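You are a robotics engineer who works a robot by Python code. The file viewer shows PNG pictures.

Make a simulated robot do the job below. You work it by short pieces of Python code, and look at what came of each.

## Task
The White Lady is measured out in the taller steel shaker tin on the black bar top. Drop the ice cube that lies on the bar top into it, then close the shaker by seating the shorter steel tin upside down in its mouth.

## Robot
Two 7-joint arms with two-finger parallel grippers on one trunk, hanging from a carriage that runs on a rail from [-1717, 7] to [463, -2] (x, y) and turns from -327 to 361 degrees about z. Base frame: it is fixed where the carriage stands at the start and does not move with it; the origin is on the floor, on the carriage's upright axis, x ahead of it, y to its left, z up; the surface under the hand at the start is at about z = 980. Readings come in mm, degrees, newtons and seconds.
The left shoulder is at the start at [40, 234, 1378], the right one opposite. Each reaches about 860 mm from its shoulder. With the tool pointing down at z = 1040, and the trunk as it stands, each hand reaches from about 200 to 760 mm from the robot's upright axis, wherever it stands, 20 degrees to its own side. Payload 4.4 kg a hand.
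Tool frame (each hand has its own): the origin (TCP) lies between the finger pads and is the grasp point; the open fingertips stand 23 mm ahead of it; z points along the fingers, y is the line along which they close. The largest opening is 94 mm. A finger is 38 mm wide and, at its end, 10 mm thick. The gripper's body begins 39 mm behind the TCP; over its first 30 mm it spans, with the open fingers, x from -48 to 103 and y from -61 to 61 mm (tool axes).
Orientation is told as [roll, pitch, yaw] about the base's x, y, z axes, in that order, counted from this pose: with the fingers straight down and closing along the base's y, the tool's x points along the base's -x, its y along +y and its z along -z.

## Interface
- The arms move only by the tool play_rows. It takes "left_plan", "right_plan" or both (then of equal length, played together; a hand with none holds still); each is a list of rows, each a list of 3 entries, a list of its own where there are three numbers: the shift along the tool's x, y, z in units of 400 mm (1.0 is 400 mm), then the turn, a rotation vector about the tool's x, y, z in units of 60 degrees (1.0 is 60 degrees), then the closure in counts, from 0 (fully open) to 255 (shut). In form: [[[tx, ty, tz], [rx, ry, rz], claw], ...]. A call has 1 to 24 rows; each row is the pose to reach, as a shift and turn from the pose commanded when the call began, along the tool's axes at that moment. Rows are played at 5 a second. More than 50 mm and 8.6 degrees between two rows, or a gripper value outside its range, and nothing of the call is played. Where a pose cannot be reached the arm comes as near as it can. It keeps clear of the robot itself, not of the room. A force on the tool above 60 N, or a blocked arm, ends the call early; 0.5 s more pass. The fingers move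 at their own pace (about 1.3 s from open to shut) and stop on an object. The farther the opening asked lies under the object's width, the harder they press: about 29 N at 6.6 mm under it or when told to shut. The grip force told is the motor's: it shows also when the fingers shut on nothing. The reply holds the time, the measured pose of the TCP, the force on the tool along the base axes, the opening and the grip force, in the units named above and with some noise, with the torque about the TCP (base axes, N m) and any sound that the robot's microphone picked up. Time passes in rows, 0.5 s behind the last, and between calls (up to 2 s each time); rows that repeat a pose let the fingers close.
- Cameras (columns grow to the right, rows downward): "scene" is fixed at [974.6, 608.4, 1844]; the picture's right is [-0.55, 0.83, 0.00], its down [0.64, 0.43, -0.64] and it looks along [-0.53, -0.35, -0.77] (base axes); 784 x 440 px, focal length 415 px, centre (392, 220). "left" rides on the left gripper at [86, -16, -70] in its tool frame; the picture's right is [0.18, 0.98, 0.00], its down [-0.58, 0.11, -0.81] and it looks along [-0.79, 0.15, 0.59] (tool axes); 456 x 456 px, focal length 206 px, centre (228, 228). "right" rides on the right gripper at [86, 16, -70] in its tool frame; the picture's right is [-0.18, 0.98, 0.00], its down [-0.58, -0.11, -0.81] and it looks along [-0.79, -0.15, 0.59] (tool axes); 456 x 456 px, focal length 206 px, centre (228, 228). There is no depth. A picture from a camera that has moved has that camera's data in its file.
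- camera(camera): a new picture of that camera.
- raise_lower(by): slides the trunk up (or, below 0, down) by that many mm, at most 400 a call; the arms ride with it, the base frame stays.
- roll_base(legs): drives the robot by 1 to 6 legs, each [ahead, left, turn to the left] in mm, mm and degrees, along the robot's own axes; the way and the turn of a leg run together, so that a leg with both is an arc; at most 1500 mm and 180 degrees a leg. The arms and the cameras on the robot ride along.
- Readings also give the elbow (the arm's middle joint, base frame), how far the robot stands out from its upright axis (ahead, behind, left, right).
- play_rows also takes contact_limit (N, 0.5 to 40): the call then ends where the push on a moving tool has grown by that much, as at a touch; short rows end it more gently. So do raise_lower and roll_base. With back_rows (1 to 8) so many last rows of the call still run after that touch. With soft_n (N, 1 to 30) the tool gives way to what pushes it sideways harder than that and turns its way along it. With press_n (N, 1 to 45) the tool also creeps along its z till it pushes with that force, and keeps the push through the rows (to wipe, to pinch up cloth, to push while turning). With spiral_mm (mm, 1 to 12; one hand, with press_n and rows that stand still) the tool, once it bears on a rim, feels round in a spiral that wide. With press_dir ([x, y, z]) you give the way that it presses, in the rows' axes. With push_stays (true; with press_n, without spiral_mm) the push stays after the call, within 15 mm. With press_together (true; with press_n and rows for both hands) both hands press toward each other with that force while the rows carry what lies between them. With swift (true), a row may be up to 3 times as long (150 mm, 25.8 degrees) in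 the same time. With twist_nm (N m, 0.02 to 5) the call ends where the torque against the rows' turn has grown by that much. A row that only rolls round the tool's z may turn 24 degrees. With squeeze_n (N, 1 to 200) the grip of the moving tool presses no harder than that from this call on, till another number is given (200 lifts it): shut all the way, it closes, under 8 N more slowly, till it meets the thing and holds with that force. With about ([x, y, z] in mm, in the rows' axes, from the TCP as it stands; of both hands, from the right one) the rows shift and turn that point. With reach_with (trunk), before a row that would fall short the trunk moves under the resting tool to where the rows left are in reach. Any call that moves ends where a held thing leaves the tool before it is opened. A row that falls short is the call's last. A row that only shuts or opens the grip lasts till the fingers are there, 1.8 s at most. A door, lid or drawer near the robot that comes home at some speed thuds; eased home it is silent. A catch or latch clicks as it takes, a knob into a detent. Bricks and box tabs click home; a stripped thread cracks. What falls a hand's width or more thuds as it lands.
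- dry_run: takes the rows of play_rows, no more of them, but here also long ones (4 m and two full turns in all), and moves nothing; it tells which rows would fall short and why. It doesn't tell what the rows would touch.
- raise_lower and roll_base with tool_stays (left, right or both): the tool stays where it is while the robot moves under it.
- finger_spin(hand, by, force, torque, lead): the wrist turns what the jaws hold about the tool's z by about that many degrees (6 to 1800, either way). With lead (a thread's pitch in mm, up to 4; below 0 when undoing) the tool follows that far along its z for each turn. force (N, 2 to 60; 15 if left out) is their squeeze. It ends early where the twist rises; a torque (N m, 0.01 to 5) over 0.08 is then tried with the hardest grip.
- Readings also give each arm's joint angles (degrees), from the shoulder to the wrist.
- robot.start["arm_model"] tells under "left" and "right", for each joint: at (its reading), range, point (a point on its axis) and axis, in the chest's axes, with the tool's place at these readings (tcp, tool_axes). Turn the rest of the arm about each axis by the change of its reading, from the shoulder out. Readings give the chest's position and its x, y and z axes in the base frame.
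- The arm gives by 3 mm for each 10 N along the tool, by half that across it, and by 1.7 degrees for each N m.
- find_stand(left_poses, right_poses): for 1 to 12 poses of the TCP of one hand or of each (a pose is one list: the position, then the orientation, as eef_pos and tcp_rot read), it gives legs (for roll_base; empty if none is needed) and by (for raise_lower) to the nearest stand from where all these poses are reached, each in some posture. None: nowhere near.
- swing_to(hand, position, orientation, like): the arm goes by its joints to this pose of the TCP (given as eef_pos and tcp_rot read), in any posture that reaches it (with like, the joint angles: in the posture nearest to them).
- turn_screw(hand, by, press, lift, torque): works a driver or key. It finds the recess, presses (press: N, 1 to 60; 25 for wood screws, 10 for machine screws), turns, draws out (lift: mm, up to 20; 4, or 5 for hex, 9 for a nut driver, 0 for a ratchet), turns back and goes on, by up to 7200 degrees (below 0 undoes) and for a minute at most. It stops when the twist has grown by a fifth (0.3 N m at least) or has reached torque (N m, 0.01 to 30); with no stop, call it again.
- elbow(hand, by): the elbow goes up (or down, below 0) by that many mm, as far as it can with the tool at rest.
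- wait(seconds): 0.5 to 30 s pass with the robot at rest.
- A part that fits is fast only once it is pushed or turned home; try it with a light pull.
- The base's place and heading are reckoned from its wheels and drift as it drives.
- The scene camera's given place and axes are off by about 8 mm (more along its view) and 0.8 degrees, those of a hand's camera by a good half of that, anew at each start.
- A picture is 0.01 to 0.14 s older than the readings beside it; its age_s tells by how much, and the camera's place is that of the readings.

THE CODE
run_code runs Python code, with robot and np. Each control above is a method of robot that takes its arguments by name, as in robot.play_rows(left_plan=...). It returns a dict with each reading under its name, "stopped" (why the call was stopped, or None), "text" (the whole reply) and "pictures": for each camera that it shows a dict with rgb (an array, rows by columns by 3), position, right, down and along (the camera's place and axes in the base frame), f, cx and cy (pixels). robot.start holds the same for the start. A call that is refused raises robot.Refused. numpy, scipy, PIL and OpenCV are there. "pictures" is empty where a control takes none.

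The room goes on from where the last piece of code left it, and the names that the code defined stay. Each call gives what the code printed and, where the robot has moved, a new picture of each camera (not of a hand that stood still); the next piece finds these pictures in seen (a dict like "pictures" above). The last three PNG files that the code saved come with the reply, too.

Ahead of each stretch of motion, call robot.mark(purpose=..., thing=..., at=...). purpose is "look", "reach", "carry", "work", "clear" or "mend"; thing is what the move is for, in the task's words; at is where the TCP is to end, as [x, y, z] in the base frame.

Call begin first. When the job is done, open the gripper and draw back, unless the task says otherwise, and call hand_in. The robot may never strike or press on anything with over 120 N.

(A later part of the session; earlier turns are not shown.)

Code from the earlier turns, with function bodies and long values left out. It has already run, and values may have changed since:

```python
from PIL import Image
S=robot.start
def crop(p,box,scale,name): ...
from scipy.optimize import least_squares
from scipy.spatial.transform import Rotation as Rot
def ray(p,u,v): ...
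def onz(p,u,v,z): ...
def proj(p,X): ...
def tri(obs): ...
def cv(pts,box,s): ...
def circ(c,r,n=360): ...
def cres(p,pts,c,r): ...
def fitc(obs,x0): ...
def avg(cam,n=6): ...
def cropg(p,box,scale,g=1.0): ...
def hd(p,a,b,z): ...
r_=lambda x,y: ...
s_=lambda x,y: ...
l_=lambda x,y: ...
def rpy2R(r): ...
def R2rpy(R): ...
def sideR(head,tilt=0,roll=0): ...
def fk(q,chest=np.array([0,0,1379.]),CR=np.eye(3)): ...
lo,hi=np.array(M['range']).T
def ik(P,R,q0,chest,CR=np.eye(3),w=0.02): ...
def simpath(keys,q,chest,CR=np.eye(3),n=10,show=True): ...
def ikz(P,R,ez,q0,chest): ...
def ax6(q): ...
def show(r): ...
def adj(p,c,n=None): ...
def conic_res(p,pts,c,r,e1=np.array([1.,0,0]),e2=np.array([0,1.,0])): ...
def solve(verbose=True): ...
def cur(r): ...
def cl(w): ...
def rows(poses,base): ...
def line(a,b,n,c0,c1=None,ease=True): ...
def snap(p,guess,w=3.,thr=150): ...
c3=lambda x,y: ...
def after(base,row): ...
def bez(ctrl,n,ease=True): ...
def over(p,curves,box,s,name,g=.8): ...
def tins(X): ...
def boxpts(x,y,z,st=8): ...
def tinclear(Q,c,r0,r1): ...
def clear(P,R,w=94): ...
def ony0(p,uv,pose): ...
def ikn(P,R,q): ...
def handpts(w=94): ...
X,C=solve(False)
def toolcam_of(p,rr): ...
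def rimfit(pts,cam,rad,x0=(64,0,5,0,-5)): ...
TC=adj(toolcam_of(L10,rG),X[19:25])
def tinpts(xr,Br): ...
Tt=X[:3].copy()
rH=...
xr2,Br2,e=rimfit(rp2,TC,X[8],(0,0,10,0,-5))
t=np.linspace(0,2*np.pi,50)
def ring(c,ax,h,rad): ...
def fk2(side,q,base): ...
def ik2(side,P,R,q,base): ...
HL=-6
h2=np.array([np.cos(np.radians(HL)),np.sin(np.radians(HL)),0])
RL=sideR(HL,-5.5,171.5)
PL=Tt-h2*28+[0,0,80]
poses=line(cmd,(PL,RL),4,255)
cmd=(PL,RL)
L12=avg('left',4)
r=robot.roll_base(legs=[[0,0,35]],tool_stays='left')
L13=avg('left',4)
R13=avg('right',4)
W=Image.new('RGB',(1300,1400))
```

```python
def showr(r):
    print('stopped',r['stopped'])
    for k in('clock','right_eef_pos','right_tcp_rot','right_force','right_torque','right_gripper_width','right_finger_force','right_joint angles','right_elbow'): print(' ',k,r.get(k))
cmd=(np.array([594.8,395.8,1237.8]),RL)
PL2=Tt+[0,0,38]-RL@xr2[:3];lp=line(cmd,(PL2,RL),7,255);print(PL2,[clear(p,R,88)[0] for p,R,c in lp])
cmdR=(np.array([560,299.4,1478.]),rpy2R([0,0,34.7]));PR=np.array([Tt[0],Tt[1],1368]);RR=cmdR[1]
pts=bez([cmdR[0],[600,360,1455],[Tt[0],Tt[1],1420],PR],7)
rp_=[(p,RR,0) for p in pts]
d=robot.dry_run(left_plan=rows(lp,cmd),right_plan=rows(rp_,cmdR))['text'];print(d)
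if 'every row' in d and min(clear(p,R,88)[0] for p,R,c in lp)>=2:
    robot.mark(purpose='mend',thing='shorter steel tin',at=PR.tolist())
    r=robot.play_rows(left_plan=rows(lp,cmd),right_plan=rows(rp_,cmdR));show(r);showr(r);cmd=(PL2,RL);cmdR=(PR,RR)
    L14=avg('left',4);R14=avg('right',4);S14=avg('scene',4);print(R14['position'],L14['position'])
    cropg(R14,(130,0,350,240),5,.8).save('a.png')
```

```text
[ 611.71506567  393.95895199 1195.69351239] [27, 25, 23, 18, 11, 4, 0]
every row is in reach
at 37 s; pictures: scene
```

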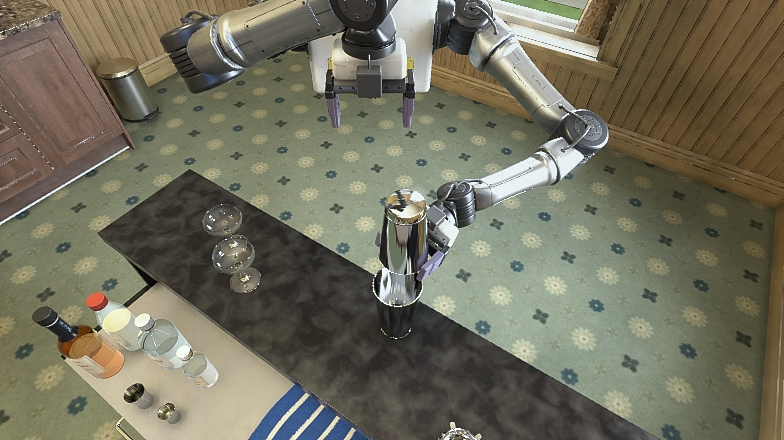

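```python
PL2=Tt+[0,0,47]-RL@xr2[:3];lp=line(cmd,(PL2,RL),7,255);print(PL2,[clear(p,R,88)[0] for p,R,c in lp])
PR=np.array([Tt[0],Tt[1],1377]);pts=bez([cmdR[0],[600,360,1458],[Tt[0],Tt[1],1428],PR],7);rp_=[(p,RR,0) for p in pts]
robot.mark(purpose='mend',thing='shorter steel tin',at=PR.tolist())
r=robot.play_rows(left_plan=rows(lp,cmd),right_plan=rows(rp_,cmdR));show(r);showr(r);cmd=(PL2,RL);cmdR=(PR,RR)
L14=avg('left',4);R14=avg('right',4);S14=avg('scene',4);print(R14['position'],L14['position'])
cropg(R14,(130,0,350,240),5,.8).save('a.png');cropg(L14,(60,100,456,300),4,.7).save('b.png');cropg(S14,(345,130,475,350),6).save('c.png')
```

```text
[ 611.71506567  393.95895199 1204.69351239] [27, 25, 22, 20, 17, 12, 8]
stopped None
  clock 39.6
  left_eef_pos [614.5, 393.5, 1204.6]
  left_tcp_rot [-122.8, -79.7, 115.9]
  left_force [0.1, 0.5, -1.6]
  left_torque [-0.01, 0.01, 0.01]
  left_gripper_width 87.9
  left_finger_force 29.4
  left_joint angles [59.9, 36.8, -79.6, 100.5, -48.3, -23.1, 121.6]
  left_elbow [153.6, 534.8, 1224.4]
  chest position [138.3, -0.1, 1378.4]
  robot x, y, heading [139.6, 1.3, 34.4]
stopped None
  clock 39.6
  right_eef_pos [621.9, 394.9, 1377.1]
  right_tcp_rot [-0.1, 0.0, 34.6]
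  right_force [0.3, 0.1, 0.5]
  right_torque [-0.01, 0.01, 0.02]
  right_gripper_width 94.2
  right_finger_force 0.1
  right_joint angles [105.9, -3.5, -91.3, 46.5, -76.9, 99.2, -129.0]
  right_elbow [568.9, 77.1, 1479.9]
[ 544.   360.5 1445.4] [ 547.5  372.3 1116.5]
at 40 s; pictures: scene, right, left, a.png, b.png, c.png
```

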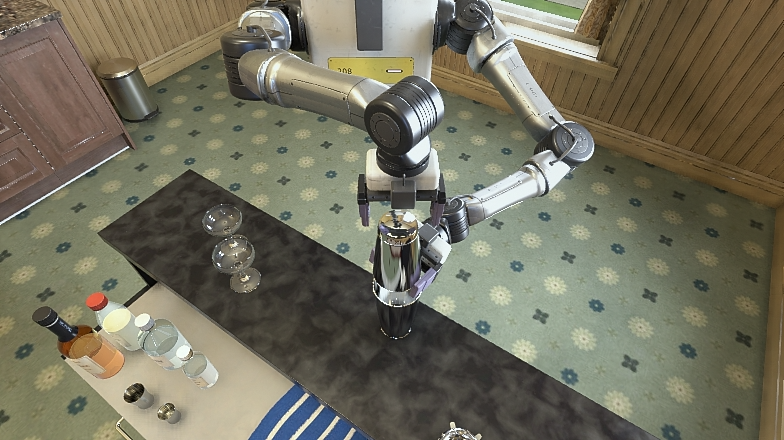

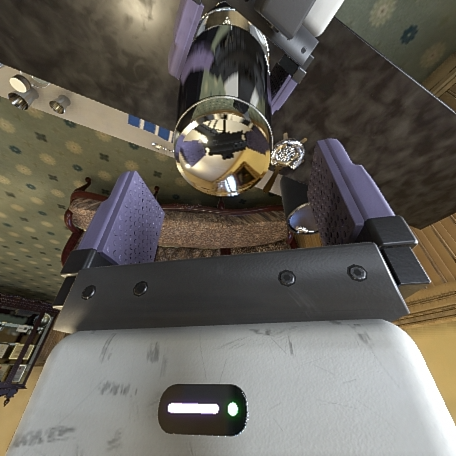

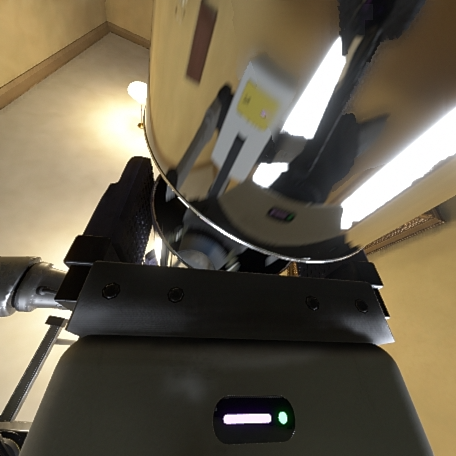

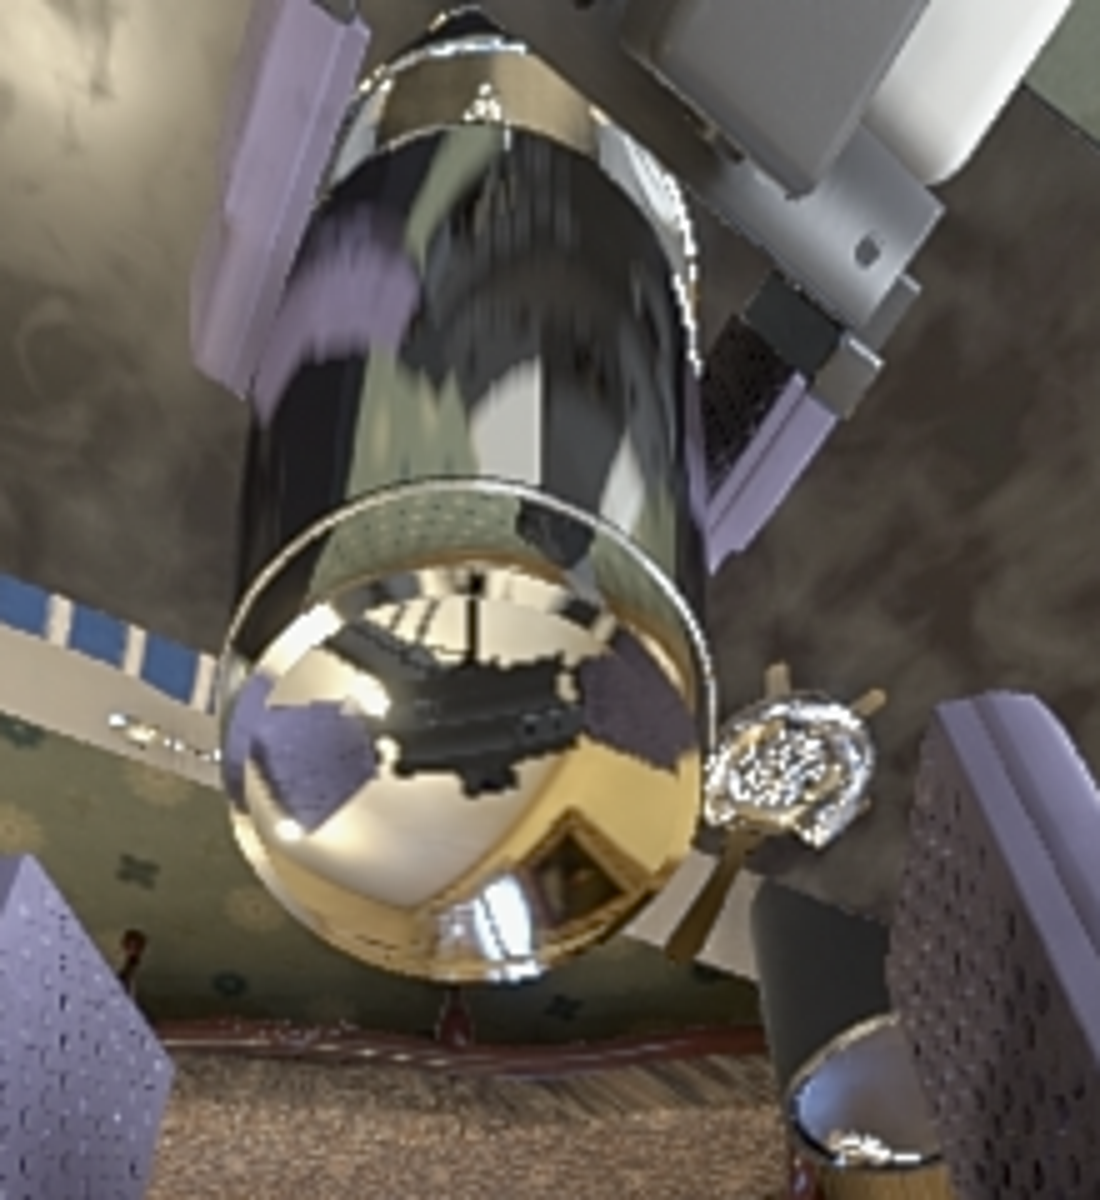

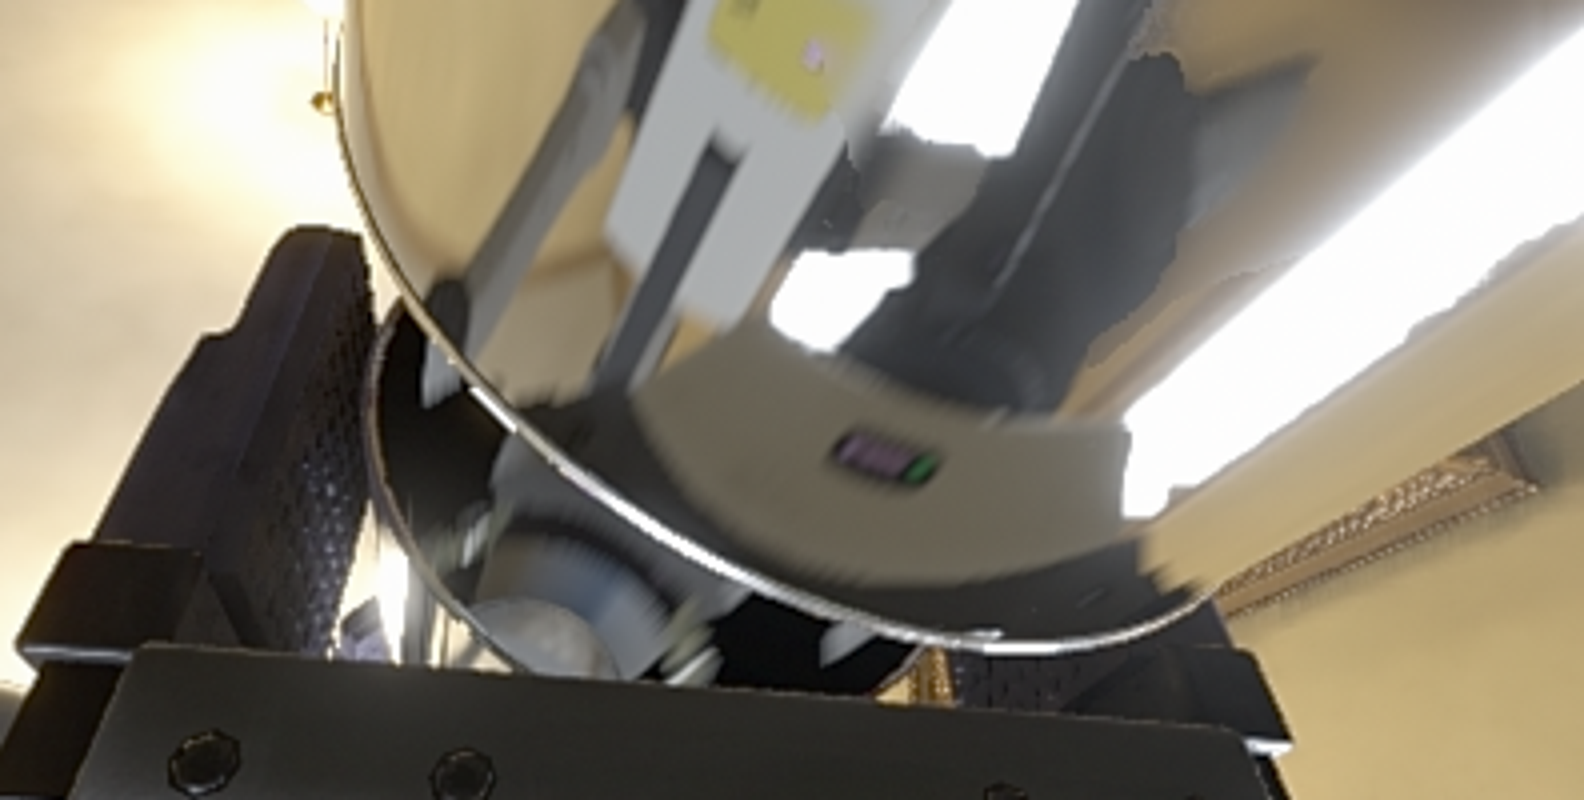

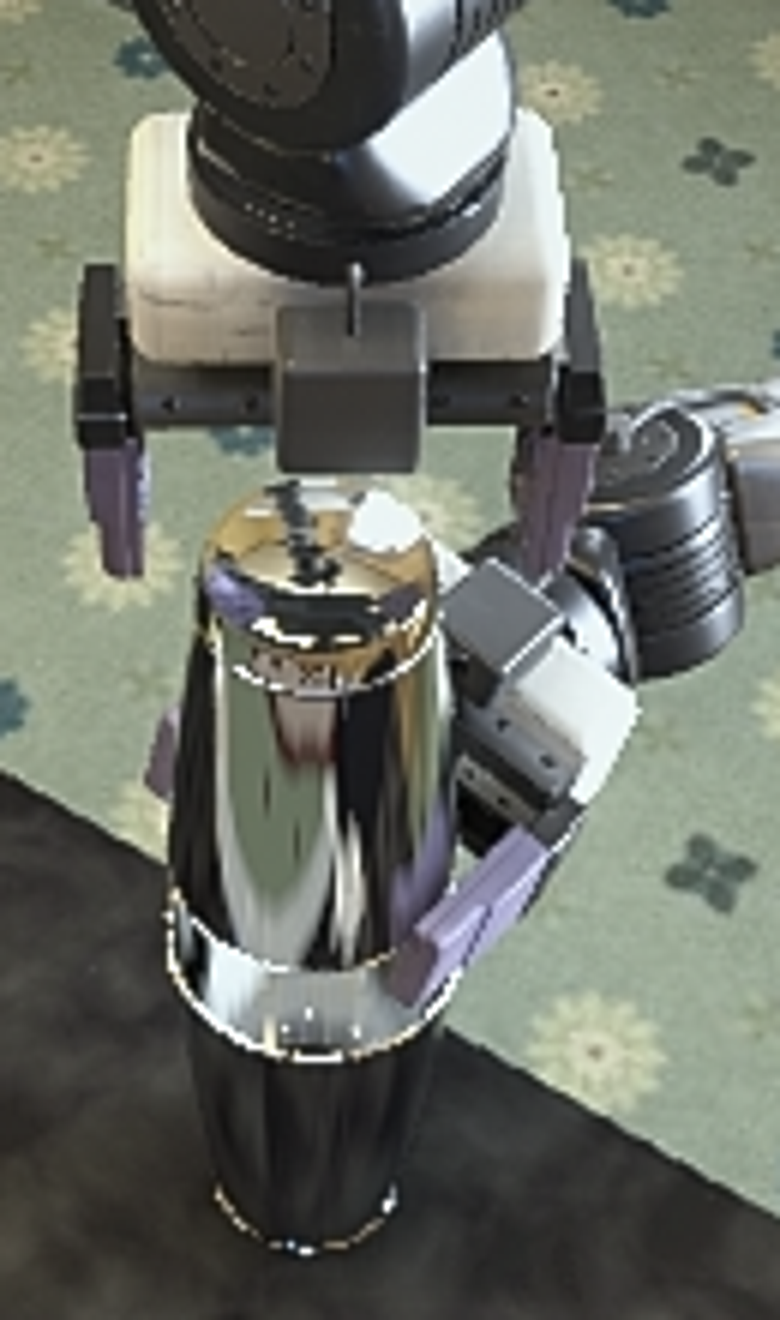

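```python
lc=[(318.86,182.86,47),(144.67,157,-47),(291.33,222.5,47),(153,205,-47)]
c3d=[]
for u,v,y in lc:
    o,d=ray(TC,u,v);c3d.append(o+d*(y-o[1])/d[1])
print(np.round(c3d,1))
Brr=np.array([[-0.1848,0.9828,0],[-0.581,-0.109,-0.8066],[-0.7927,-0.149,0.591]])
tcR=dict(position=np.array([86,16,-70.]),right=Brr[0],down=Brr[1],along=Brr[2],f=206.3,cx=228,cy=228,rgb=R14['rgb'])
obsR=np.array([(317.6,141),(135.4,171),(307.2,190),(164.4,215)]);obsL=np.array(lc)[:,:2]
def f(x):
    K3=np.array([[x[6],47,x[7]],[x[6],-47,x[7]],[-x[6],47,x[7]],[-x[6],-47,x[7]]])
    return np.r_[((proj(adj(tcR,x[:6]),K3)-obsR)/[[.5],[.5],[2],[.7]]).ravel(),((proj(TC,K3)-obsL)/[[1],[1],[1],[2]]).ravel(),(x[:6]-X[25:31])/[3,3,3,.3,.3,.3],(x[6:]-[19,23])/.5]
s=least_squares(f,np.r_[np.zeros(6),19,23]);print(s.x.round(2),s.fun.round(1));cR=s.x[:6];TCR=adj(tcR,cR)
ringp=cv([(219,700),(235,630),(280,560),(340,512),(400,490),(460,484),(520,491),(590,520),(650,570),(695,645),(712,720)],(130,0),5)
s=least_squares(lambda x:conic_res(TCR,ringp,x,32.8),[0,0,50]);print('ring in right tool',s.x.round(1),s.fun.round(1));ringT=s.x
topp=cv([(235,835),(270,895),(330,945),(400,975),(470,982),(540,974),(610,938),(665,885),(697,820)],(130,0),5)
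s=least_squares(lambda x:conic_res(TCR,topp,[ringT[0],ringT[1],x[0]],x[1]),[40,31]);print('top z,r',s.x.round(1),s.fun.round(1))
rimp=cv([(320,205),(375,155),(440,126),(500,122),(550,135),(600,165),(650,220)],(130,0),5)
s=least_squares(lambda x:conic_res(TCR,rimp,[x[0],x[1],ringT[2]+121.7],44.3),[0,0]);print('short rim',s.x.round(1),s.fun.round(1))
trp=cv([(362,90),(410,58),(470,42),(520,48),(670,185),(692,260)],(130,0),5)
s=least_squares(lambda x:conic_res(TCR,trp,[x[0],x[1],ringT[2]+121.7+47],46.9),[0,0]);print('tall rim',s.x.round(1),s.fun.round(1))
trl=cv([(338,60),(352,180),(410,300),(490,408),(600,492),(720,566),(850,620),(960,644),(1060,649),(1150,628),(1200,600)],(60,100),4)
up=RL[2];e1=np.cross(up,[0,1,0]);e1/=np.linalg.norm(e1);e2=np.cross(up,e1)
s=least_squares(lambda x:conic_res(TC,trl,x,46.9,e1,e2),[47,7,10]);print('tall - short (left cam, base axes)',(RL@(s.x-xr2[:3])).round(1),s.fun.round(1))
s=least_squares(lambda x:conic_res(adj(L14,X[19:25]),trl,x,46.9),Tt);print('tall base frame',s.x.round(1))
```

```text
[[ 19.7  47.   20.2]
 [ 21.  -47.   17.1]
 [-17.1  47.   19.9]
 [-15.2 -47.   18.2]]
[ 0.83  2.9   5.58 -0.03 -0.12  0.11 18.52 21.69] [-0.3 -0.4 -0.1  0.3  0.4  3.   0.6 -0.8 -1.8 -0.1  2.9 -1.3 -1.3 -0.7
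  0.9 -0.2 -0.2  0.7  1.6 -0.2  0.4  0.  -1.  -2.6]
ring in right tool [-0.4 -3.  57.1] [ 0.1 -0.3 -0.3  0.3  0.3  0.2  0.2 -0.2 -0.5 -0.4  0.7]
top z,r [42.8 30. ] [ 0.1  0.1 -0.   0.2 -0.   0.3 -0.5 -0.4  0.2]
short rim [-2.7 -1.8] [ 0.  -0.2  0.   0.2  0.1 -0.1 -0.2]
tall rim [-1.7 -0.5] [ 0.5  0.3 -0.  -0.7 -0.1  0.8]
tall - short (left cam, base axes) [ -3.4   0.6 -48. ] [-0.1 -0.3 -0.   1.6 -0.5 -0.5 -0.3 -0.4  0.3  0.2  0.1]
tall base frame [ 618.9  394.4 1157.6]
at 40 s; pictures: none, as the robot has not moved
```

```python
PG2=cmdR[0]+RR@np.array([-0.9,-2.5,77])
robot.mark(purpose='mend',thing='shorter steel tin',at=PG2.tolist())
r=robot.play_rows(right_plan=rows(line(cmdR,(PG2,RR),5,0)+[(PG2,RR,255)],cmdR),squeeze_n=20);showr(r);show(r);cmdR=(PG2,RR)
```

```text
stopped None
  clock 42.4
  right_eef_pos [624.0, 393.6, 1301.1]
  right_tcp_rot [-0.2, 0.0, 34.6]
  right_force [0.8, -0.7, 0.9]
  right_torque [-0.04, 0.0, -0.01]
  right_gripper_width 74.2
  right_finger_force 18.8
  right_joint angles [99.9, -0.9, -93.6, 53.2, -79.9, 93.0, -125.9]
  right_elbow [586.5, 70.1, 1438.3]
stopped None
  clock 42.4
  left_eef_pos [614.2, 393.5, 1204.3]
  left_tcp_rot [-122.9, -79.6, 116.1]
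  left_force [0.0, 0.3, -1.9]
  left_torque [-0.03, -0.06, 0.03]
  left_gripper_width 87.9
  left_finger_force 28.7
  left_joint angles [59.7, 36.8, -79.5, 100.6, -48.5, -23.1, 121.7]
  left_elbow [153.6, 534.8, 1224.4]
  chest position [138.3, -0.2, 1378.4]
  robot x, y, heading [139.6, 1.3, 34.4]
at 42 s; pictures: scene, right
```

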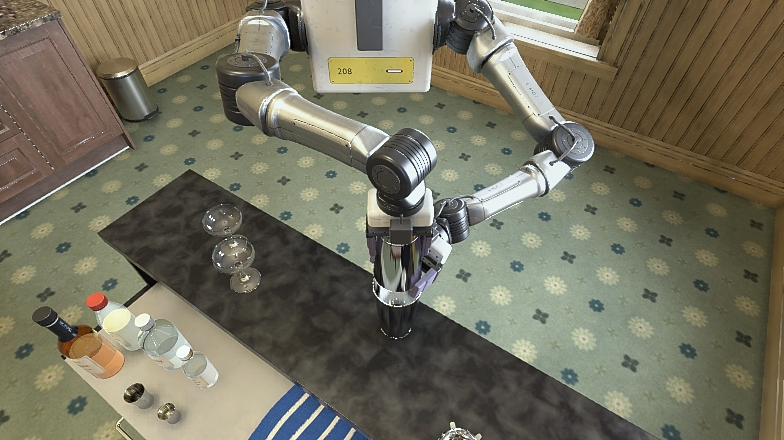

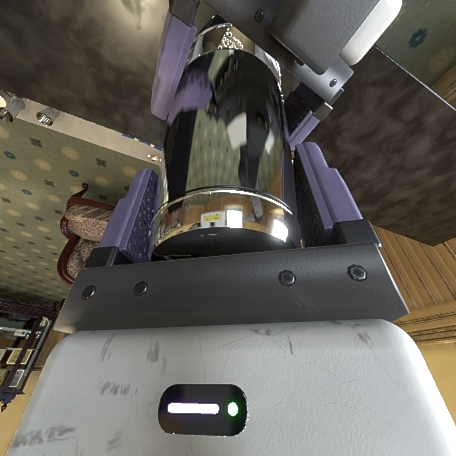

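```python
R15=avg('right',3)
PL3=cmd[0]-h2*115;RL3=sideR(HL,6,171.5)
lp=[(cmd[0],RL,0),(cmd[0]-h2*12,RL,0),(cmd[0]-h2*35,RL,0)]+line((cmd[0]-h2*35,RL),(PL3,RL3),3,0,ease=False)
print([clear(p,R)[0] for p,R,c in lp]);d=robot.dry_run(left_plan=rows(lp,cmd))['text'];print(d)
if 'every row' in d:
    robot.mark(purpose='clear',thing='shorter steel tin',at=PL3.tolist())
    r=robot.play_rows(left_plan=rows(lp,cmd));show(r);showr(r);cmd=(PL3,RL3)
    L16=avg('left',4);R16=avg('right',4);S16=avg('scene',4)
    cropg(L16,(110,0,390,230),5,.8).save('a.png');cropg(R16,(130,0,350,260),5,.8).save('b.png');cropg(S16,(355,200,445,345),9).save('c.png')
```

```text
[8, 14, 23, 27, 44, 68]
every row is in reach
stopped None
  clock 44.5
  left_eef_pos [498.9, 405.3, 1204.9]
  left_tcp_rot [-55.2, -79.4, 49.2]
  left_force [-0.4, -0.2, 1.2]
  left_torque [0.01, -0.01, 0.02]
  left_gripper_width 94.1
  left_finger_force 0.0
  left_joint angles [69.6, 54.6, -93.3, 121.7, -27.4, -28.3, 109.6]
  left_elbow [59.5, 580.2, 1292.4]
  chest position [138.4, -0.2, 1378.2]
  robot x, y, heading [139.6, 1.3, 34.4]
stopped None
  clock 44.5
  right_eef_pos [623.4, 394.0, 1299.8]
  right_tcp_rot [-0.1, 0.0, 34.6]
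  right_force [0.0, -1.3, 0.4]
  right_torque [0.02, 0.03, 0.0]
  right_gripper_width 74.2
  right_finger_force 18.8
  right_joint angles [99.8, -0.9, -93.5, 53.3, -79.9, 93.0, -125.8]
  right_elbow [584.8, 69.6, 1442.1]
at 45 s; pictures: scene, left, a.png, b.png, c.png
```

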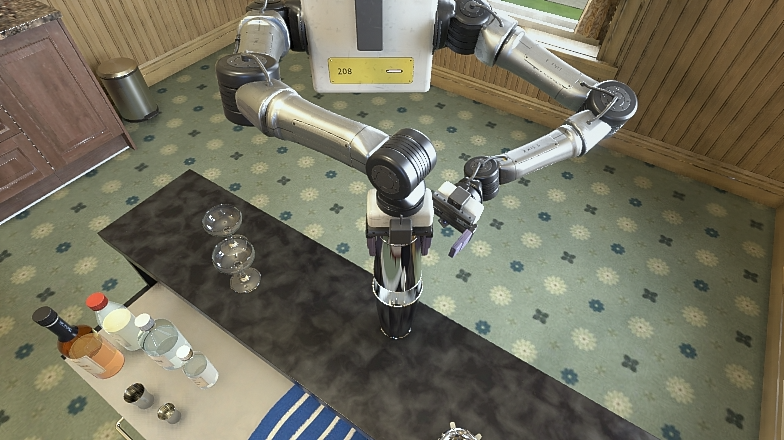

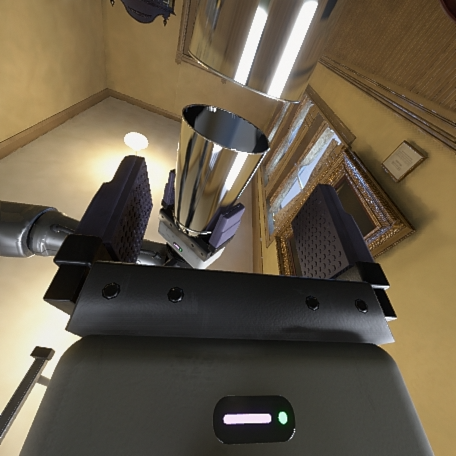

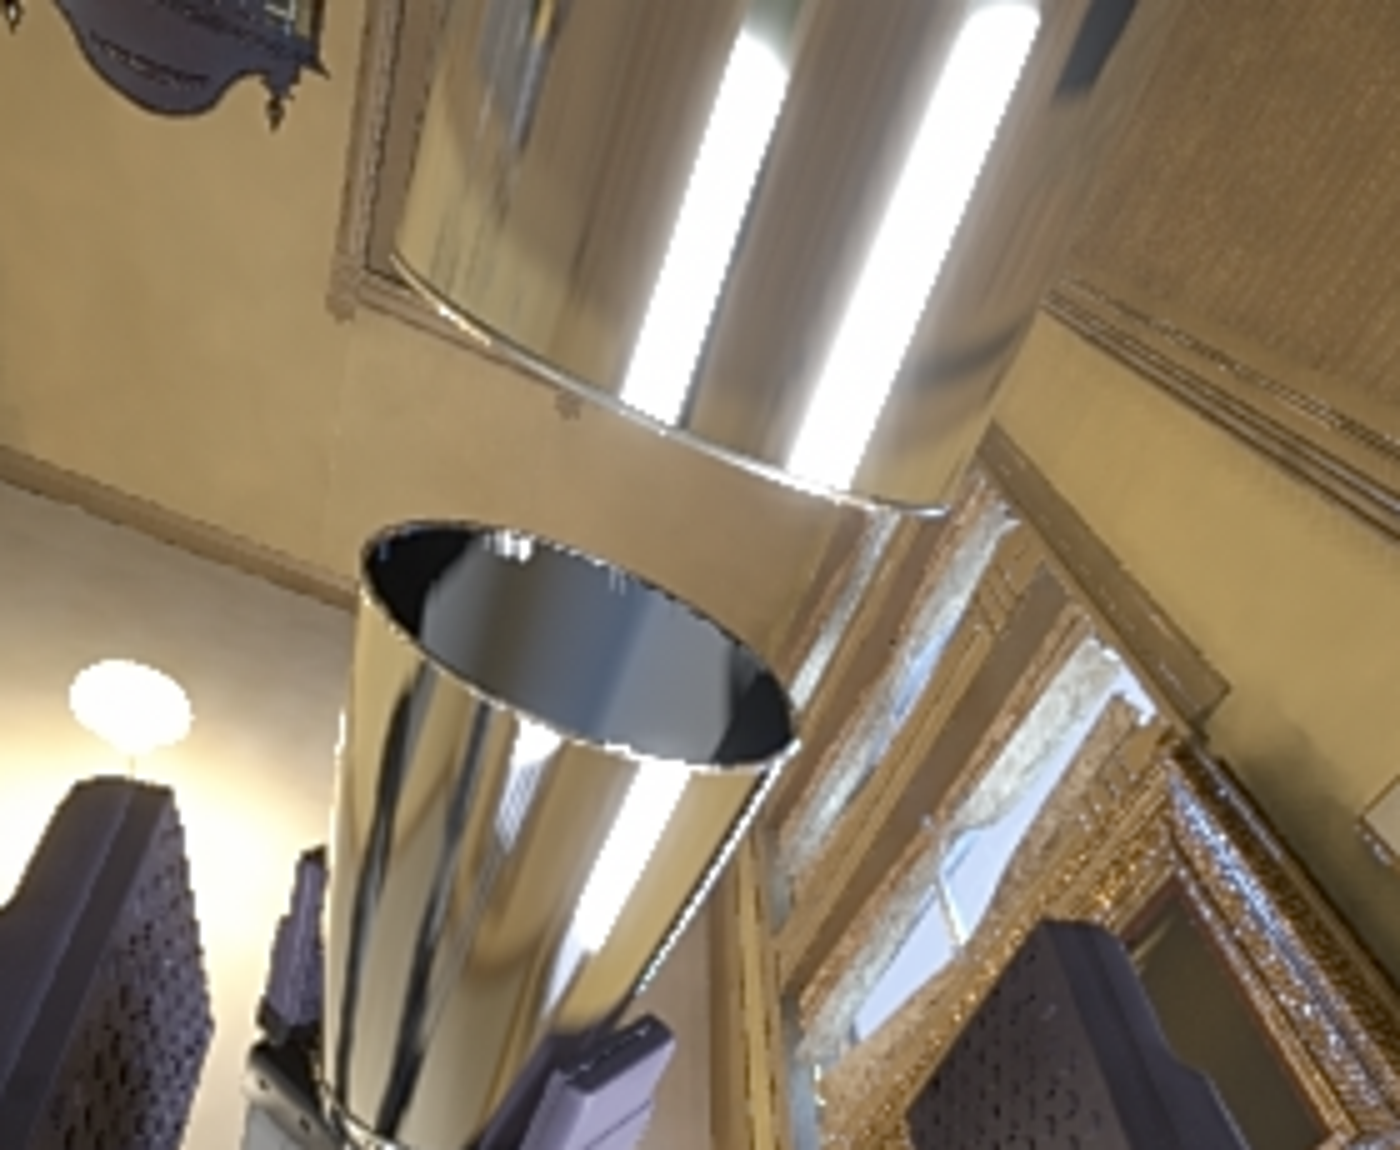

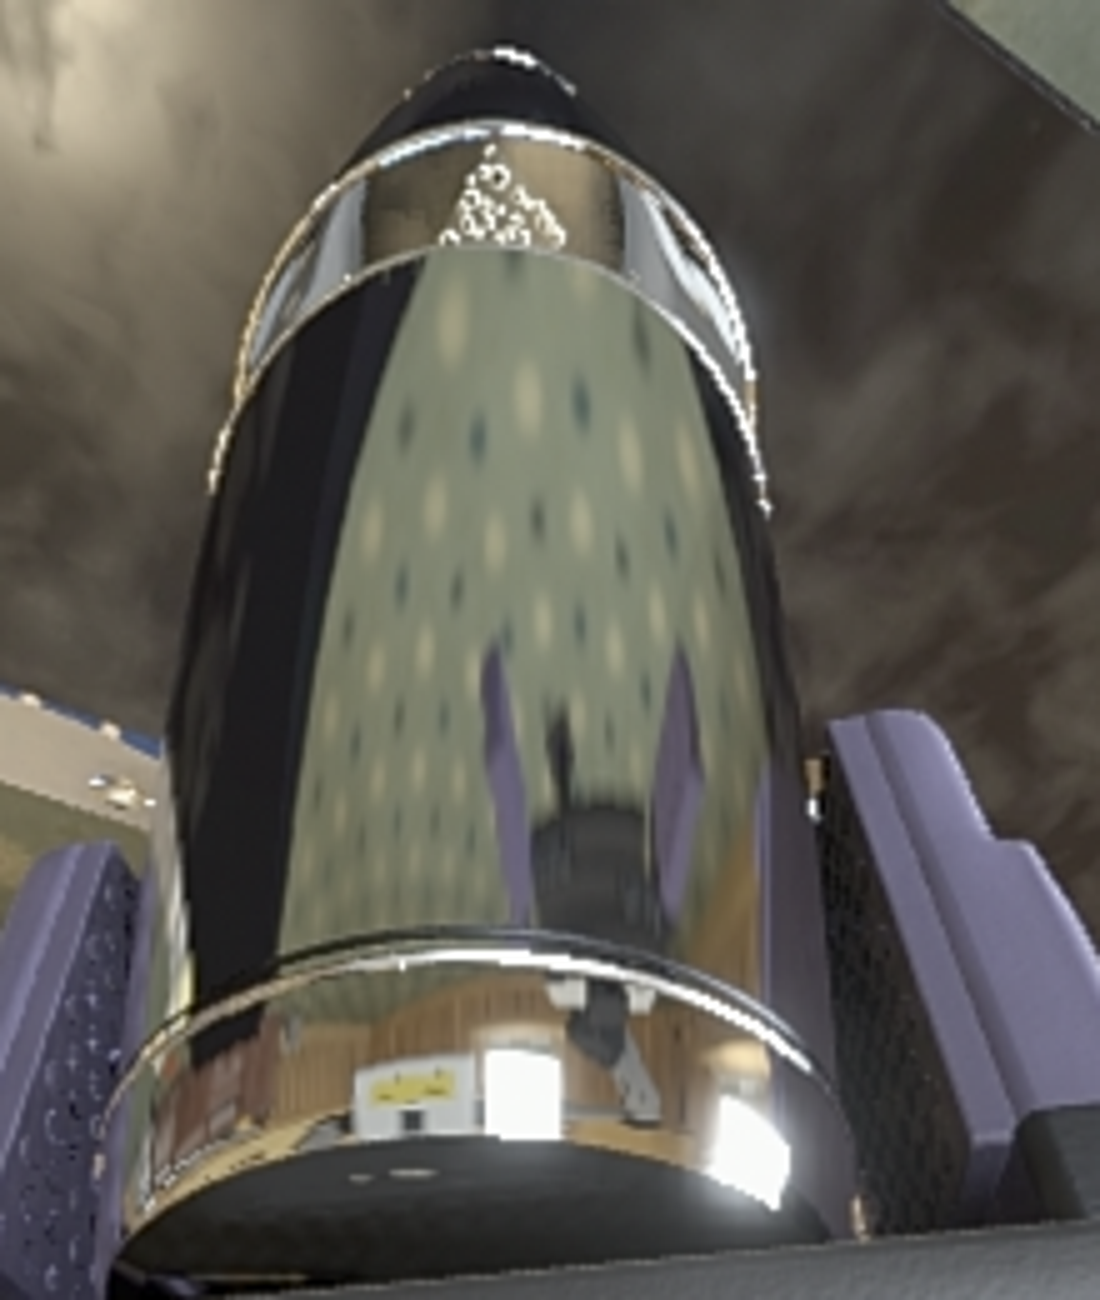

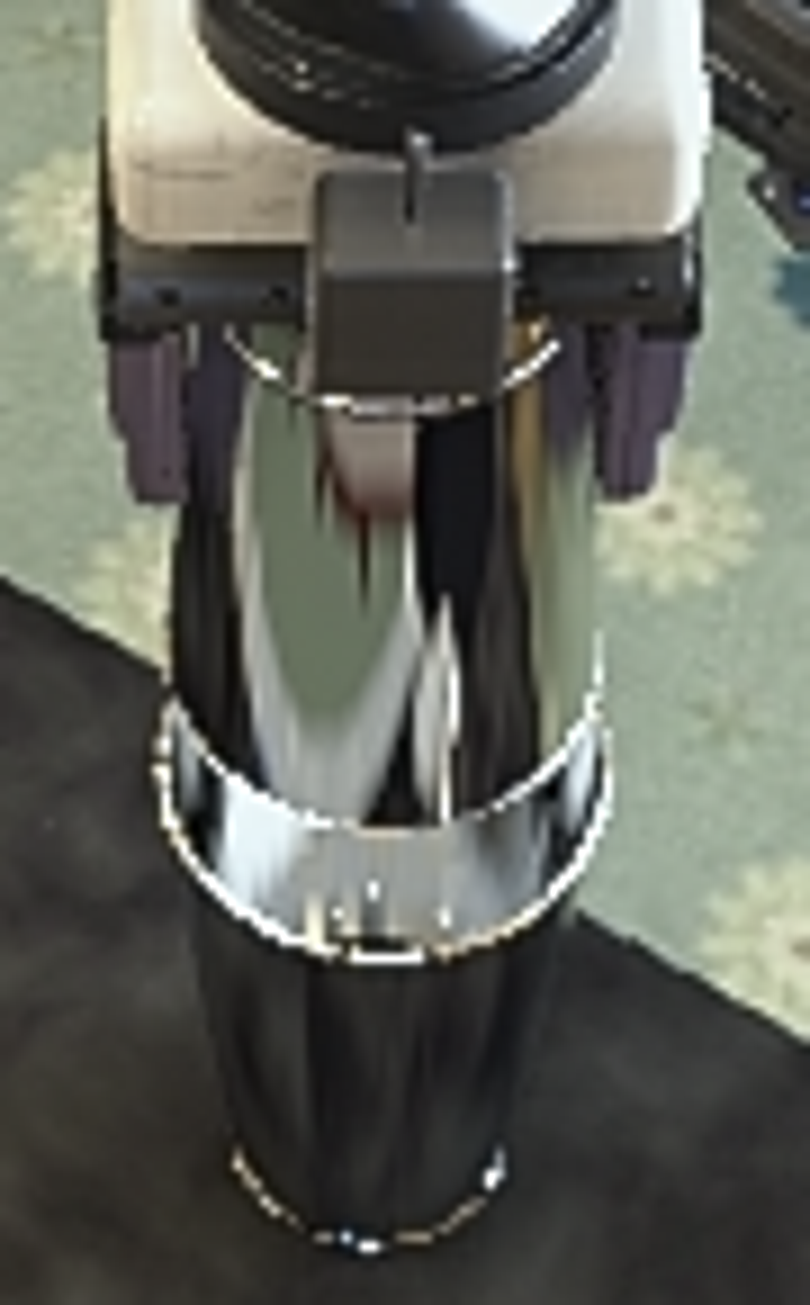

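```python
O={'l':(adj(L16,X[19:25]),cv([(397,265),(445,312),(490,343),(560,381),(640,420),(720,454),(800,483),(870,504),(930,514)],(110,0),5),
      cv([(363,570),(385,535),(440,523),(510,531),(580,555),(650,586),(720,630),(775,682),(796,735),(760,764),(690,769),(620,752),(540,723),(470,686),(410,642),(372,600)],(110,0),5)),
   'r':(adj(R16,cR),cv([(240,385),(258,320),(290,245),(330,193),(385,156),(440,133),(500,127),(570,139),(630,170),(690,235),(730,310),(750,380)],(130,0),5),
      cv([(213,480),(225,435),(265,360),(310,313),(370,272),(430,251),(500,245),(570,258),(630,286),(690,338),(735,410),(765,500)],(130,0),5)),
   's':(adj(S16,X[13:19]),cv([(161,765),(172,830),(210,887),(260,928),(320,950),(385,958),(450,950),(510,925),(560,885),(597,825),(607,770)],(355,200),9),
      cv([(175,705),(205,752),(255,796),(310,822),(385,832),(450,823),(510,797),(560,757),(595,708)],(355,200),9))}
for k,(p,tr,sr) in O.items():
    a=least_squares(lambda x:conic_res(p,tr,[x[0],x[1],1157.8],46.9),Tt[:2]);b=least_squares(lambda x:conic_res(p,sr,[x[0],x[1],1205.3],43.9),Tt[:2])
    a3=least_squares(lambda x:conic_res(p,tr,x,46.9),Tt);b3=least_squares(lambda x:conic_res(p,sr,x,43.9),Tt+[0,0,47])
    print(k,a.x.round(1),b.x.round(1),(a.x-b.x).round(1),'free',a3.x.round(1),b3.x.round(1),(a3.x-b3.x).round(1))
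def f(x):
    o=[]
    for i,(p,tr,sr) in enumerate(O.values()):
        c=Tt+x[3+3*i:6+3*i];o+=[conic_res(p,tr,c,46.9)/.3,conic_res(p,sr,c-x[:3],43.9)/.3,x[3+3*i:6+3*i]/3]
    return np.concatenate(o)
s=least_squares(f,np.r_[0,0,-47,np.zeros(9)]);off=s.x[:3];print('tall-short',off.round(2),np.sqrt(np.mean(s.fun**2)))
rg=cv([(135,1065),(200,1015),(280,980),(370,960),(450,954),(540,959),(630,978),(720,1013),(800,1062)],(130,0),5)
print('ring',least_squares(lambda x:conic_res(TCR,rg,x,32.8),[0,0,-20]).x.round(1),'rim',least_squares(lambda x:conic_res(TCR,O['r'][2],[x[0],x[1],96],43.9),[0,0]).x.round(1))
```

```text
l [617.7 392.4] [628.3 392.5] [-10.6  -0.1] free [ 617.7  392.4 1157.8] [ 625.8  392.5 1204.2] [ -8.1  -0.1 -46.4]
r [623.8 394.7] [624.1 393.6] [-0.4  1.2] free [ 624.3  395.  1152.9] [ 625.1  394.  1199.6] [ -0.8   1.  -46.7]
s [621.3 394. ] [622.9 394.1] [-1.6 -0. ] free [ 624.7  396.  1165.3] [ 629.4  397.9 1218.5] [ -4.7  -1.9 -53.3]
tall-short [ -0.97   0.79 -44.83] 1.1145451910627429
ring [  1.6  -1.  -19.7] rim [-0.5 -0. ]
at 45 s; pictures: none, as the robot has not moved
```

```python
P2=cmdR[0]+[-1.6,0.6,-42]
robot.mark(purpose='carry',thing='shorter steel tin',at=(P2-[0,0,25]).tolist())
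r=robot.play_rows(right_plan=rows(line(cmdR,(P2,RR),4,255),cmdR));showr(r);cmdR=(P2,RR)
L17=avg('left',4);R17=avg('right',4);S17=avg('scene',4)
cropg(L17,(160,10,340,140),7,.8).save('a.png');cropg(R17,(150,20,310,130),8,.8).save('b.png');cropg(S17,(360,260,435,320),14).save('c.png')
```

```text
stopped None
  clock 46.1
  right_eef_pos [622.8, 391.4, 1257.3]
  right_tcp_rot [-0.1, 0.0, 34.6]
  right_force [0.1, 0.2, 0.4]
  right_torque [0.01, 0.01, -0.01]
  right_gripper_width 74.2
  right_finger_force 19.0
  right_joint angles [96.5, 0.0, -95.0, 56.0, -81.8, 89.5, -124.3]
  right_elbow [595.9, 62.5, 1421.4]
at 46 s; pictures: scene, right, a.png, b.png, c.png
```

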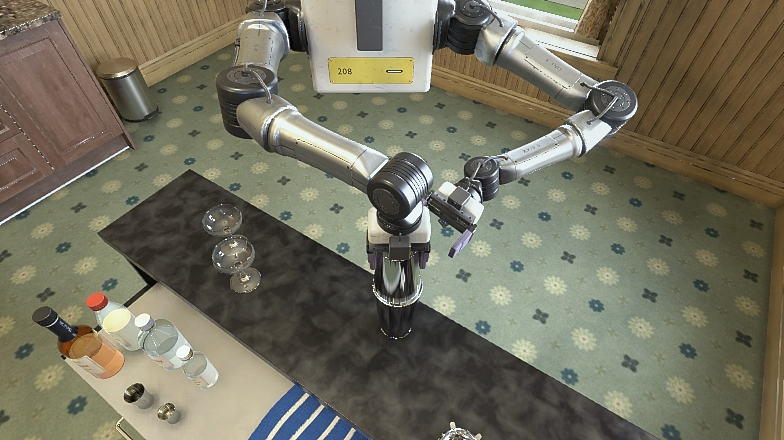

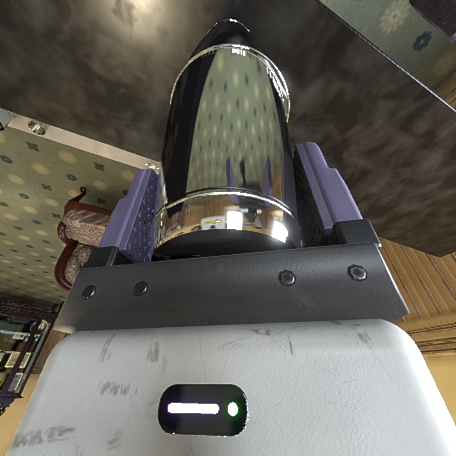

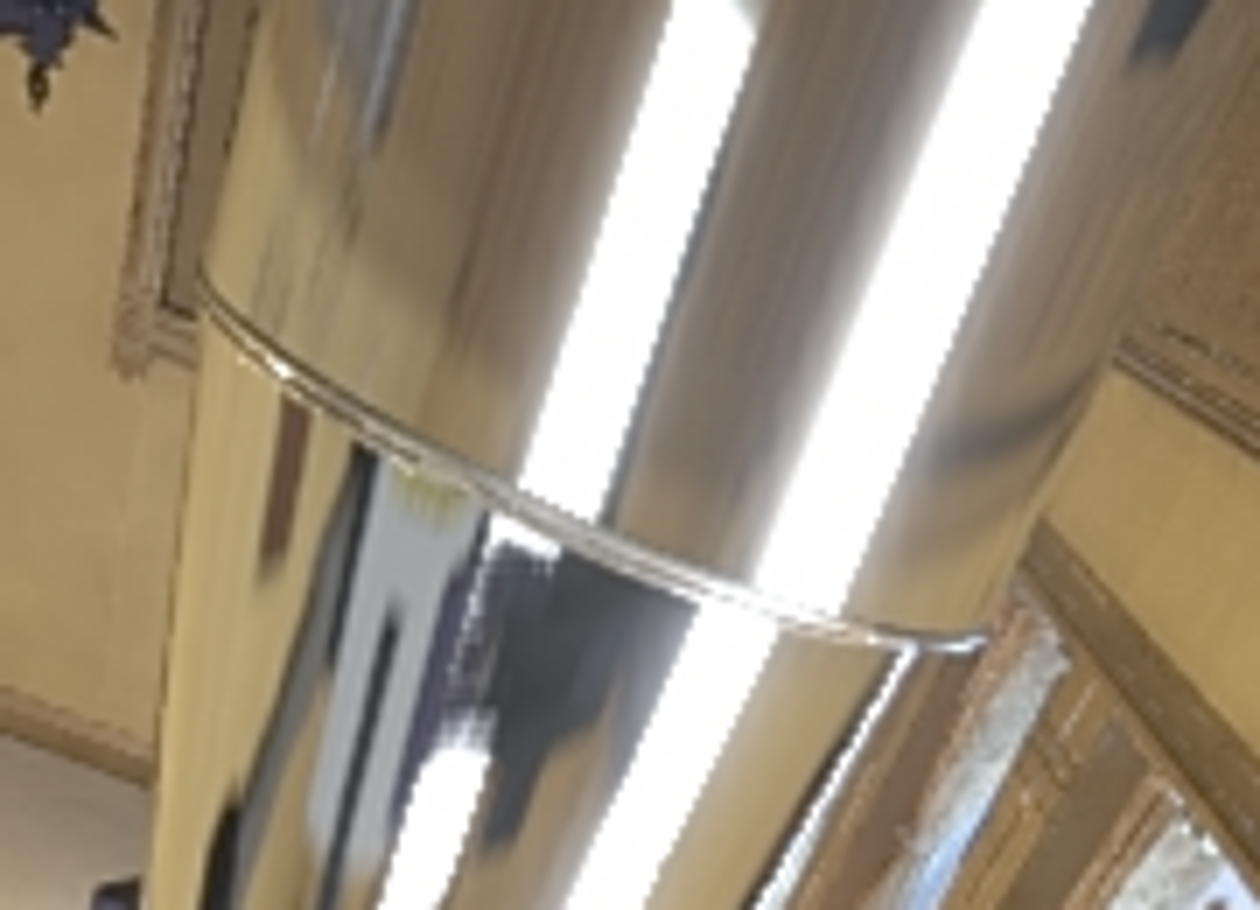

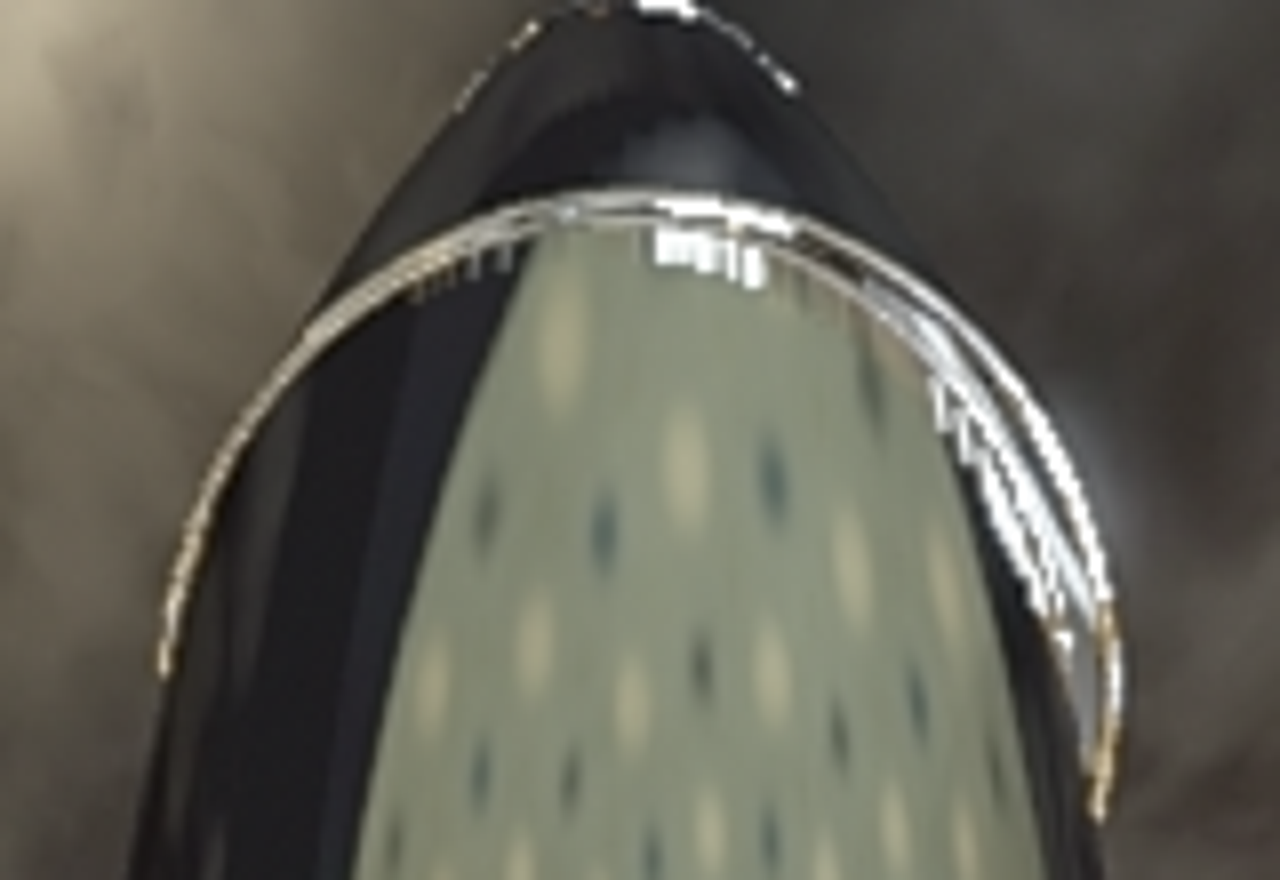

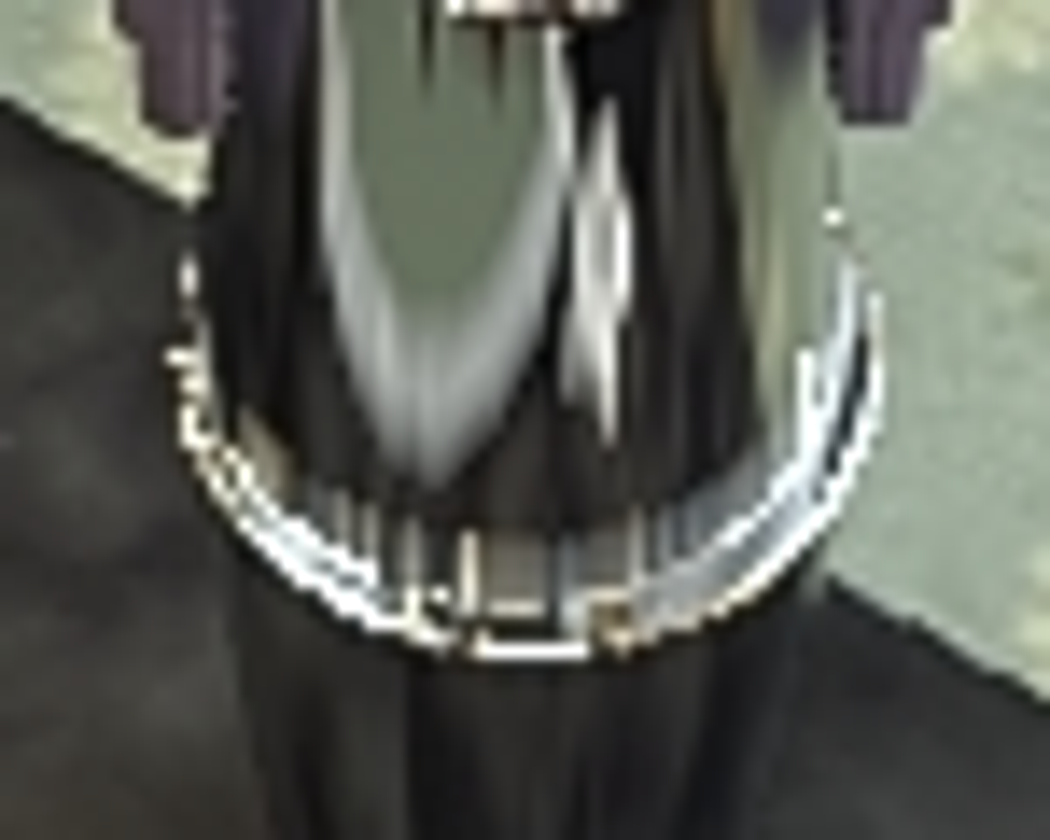

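```python
tr=cv([(310,335),(370,285),(440,243),(520,210),(610,196),(700,207),(790,226),(880,267),(970,335),(1045,430),(1095,560),(1116,680),(1103,790)],(150,20),8)
sr=cv([(165,665),(190,550),(240,440),(500,235),(600,219),(700,228),(800,257),(880,310),(960,400),(1020,510),(1065,640)],(150,20),8)
p=adj(R17,cR);print(R17['position']-R16['position'])
for zt in(1155,1158):
    a=least_squares(lambda x:conic_res(p,tr,[x[0],x[1],zt],46.9),Tt[:2]);b=least_squares(lambda x:conic_res(p,O['r'][2],[x[0],x[1],zt+2],43.9),Tt[:2]);b2=least_squares(lambda x:conic_res(p,sr,[x[0],x[1],zt+2],43.9),Tt[:2])
    print(a.x.round(1),b.x.round(1),b2.x.round(1),(a.x-b.x).round(1),np.abs(a.fun).max().round(1),np.abs(b.fun).max().round(1))
```

```text
[ -1.1   0.2 -43.1]
[624.9 396.4] [624.5 394.1] [624.  393.4] [0.4 2.3] 0.8 0.6
[624.5 395.8] [624.  393.9] [623.5 393.3] [0.5 2. ] 0.6 1.0
at 46 s; pictures: none, as the robot has not moved
```

```python
P3=cmdR[0]+[0.7,2.6,0]
pl=rows([(P3,RR,255)]+[(P3-[0,0,z],RR,255) for z in(1.5,5,9,13,16,19,22,25,28,31,34,37,40)],cmdR)
robot.mark(purpose='carry',thing='shorter steel tin',at=(P3-[0,0,25]).tolist())
r=robot.play_rows(right_plan=pl,contact_limit=6);print(r['text'])
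L18=avg('left',3);R18=avg('right',3);S18=avg('scene',3)
cropg(L18,(140,0,350,230),5,.8).save('a.png');cropg(R18,(130,0,350,260),5,.8).save('b.png');cropg(S18,(355,220,445,345),9).save('c.png')
```

```text
clock: 49.1
left_eef_pos: [500.9, 404.6, 1205.5]
left_tcp_rot: [-55.3, -79.4, 49.3]
left_force: [-1.1, 0.0, -0.7]
left_torque: [0.0, -0.01, -0.02]
left_gripper_width: 94.1
left_finger_force: 0.1
left_joint angles: [69.7, 54.5, -93.3, 121.6, -27.4, -28.2, 109.6]
left_elbow: [62.0, 578.3, 1294.1]
right_eef_pos: [623.7, 396.8, 1232.1]
right_tcp_rot: [-0.5, 0.0, 34.6]
right_force: [-0.2, -0.7, 0.7]
right_torque: [-0.11, -0.05, -0.02]
right_gripper_width: 74.2
right_finger_force: 18.8
right_joint angles: [94.5, -1.0, -96.0, 54.5, -83.1, 88.1, -124.8]
right_elbow: [590.4, 71.1, 1404.6]
right joints allow a turn about the tool's z of: [300.0, -40.0]
trunk travel left (down, up): [-515.0, 255.0]
robot x, y, heading: [139.6, 1.3, 34.4]
stands out: [678.0, 94.0, 589.0, 293.0]
chest position: [138.5, -0.1, 1378.1]
chest axes: [[0.8227, 0.5685, 0.0001], [-0.5685, 0.8227, -0.0001], [-0.0001, 0.0, 1.0]]
stopped in row 12 (right hand): the force on the tool changed by as much as was asked; the commanded pose now lies on the row's line, as far along as the tool got
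at 49 s; pictures: scene, right, a.png, b.png, c.png
```

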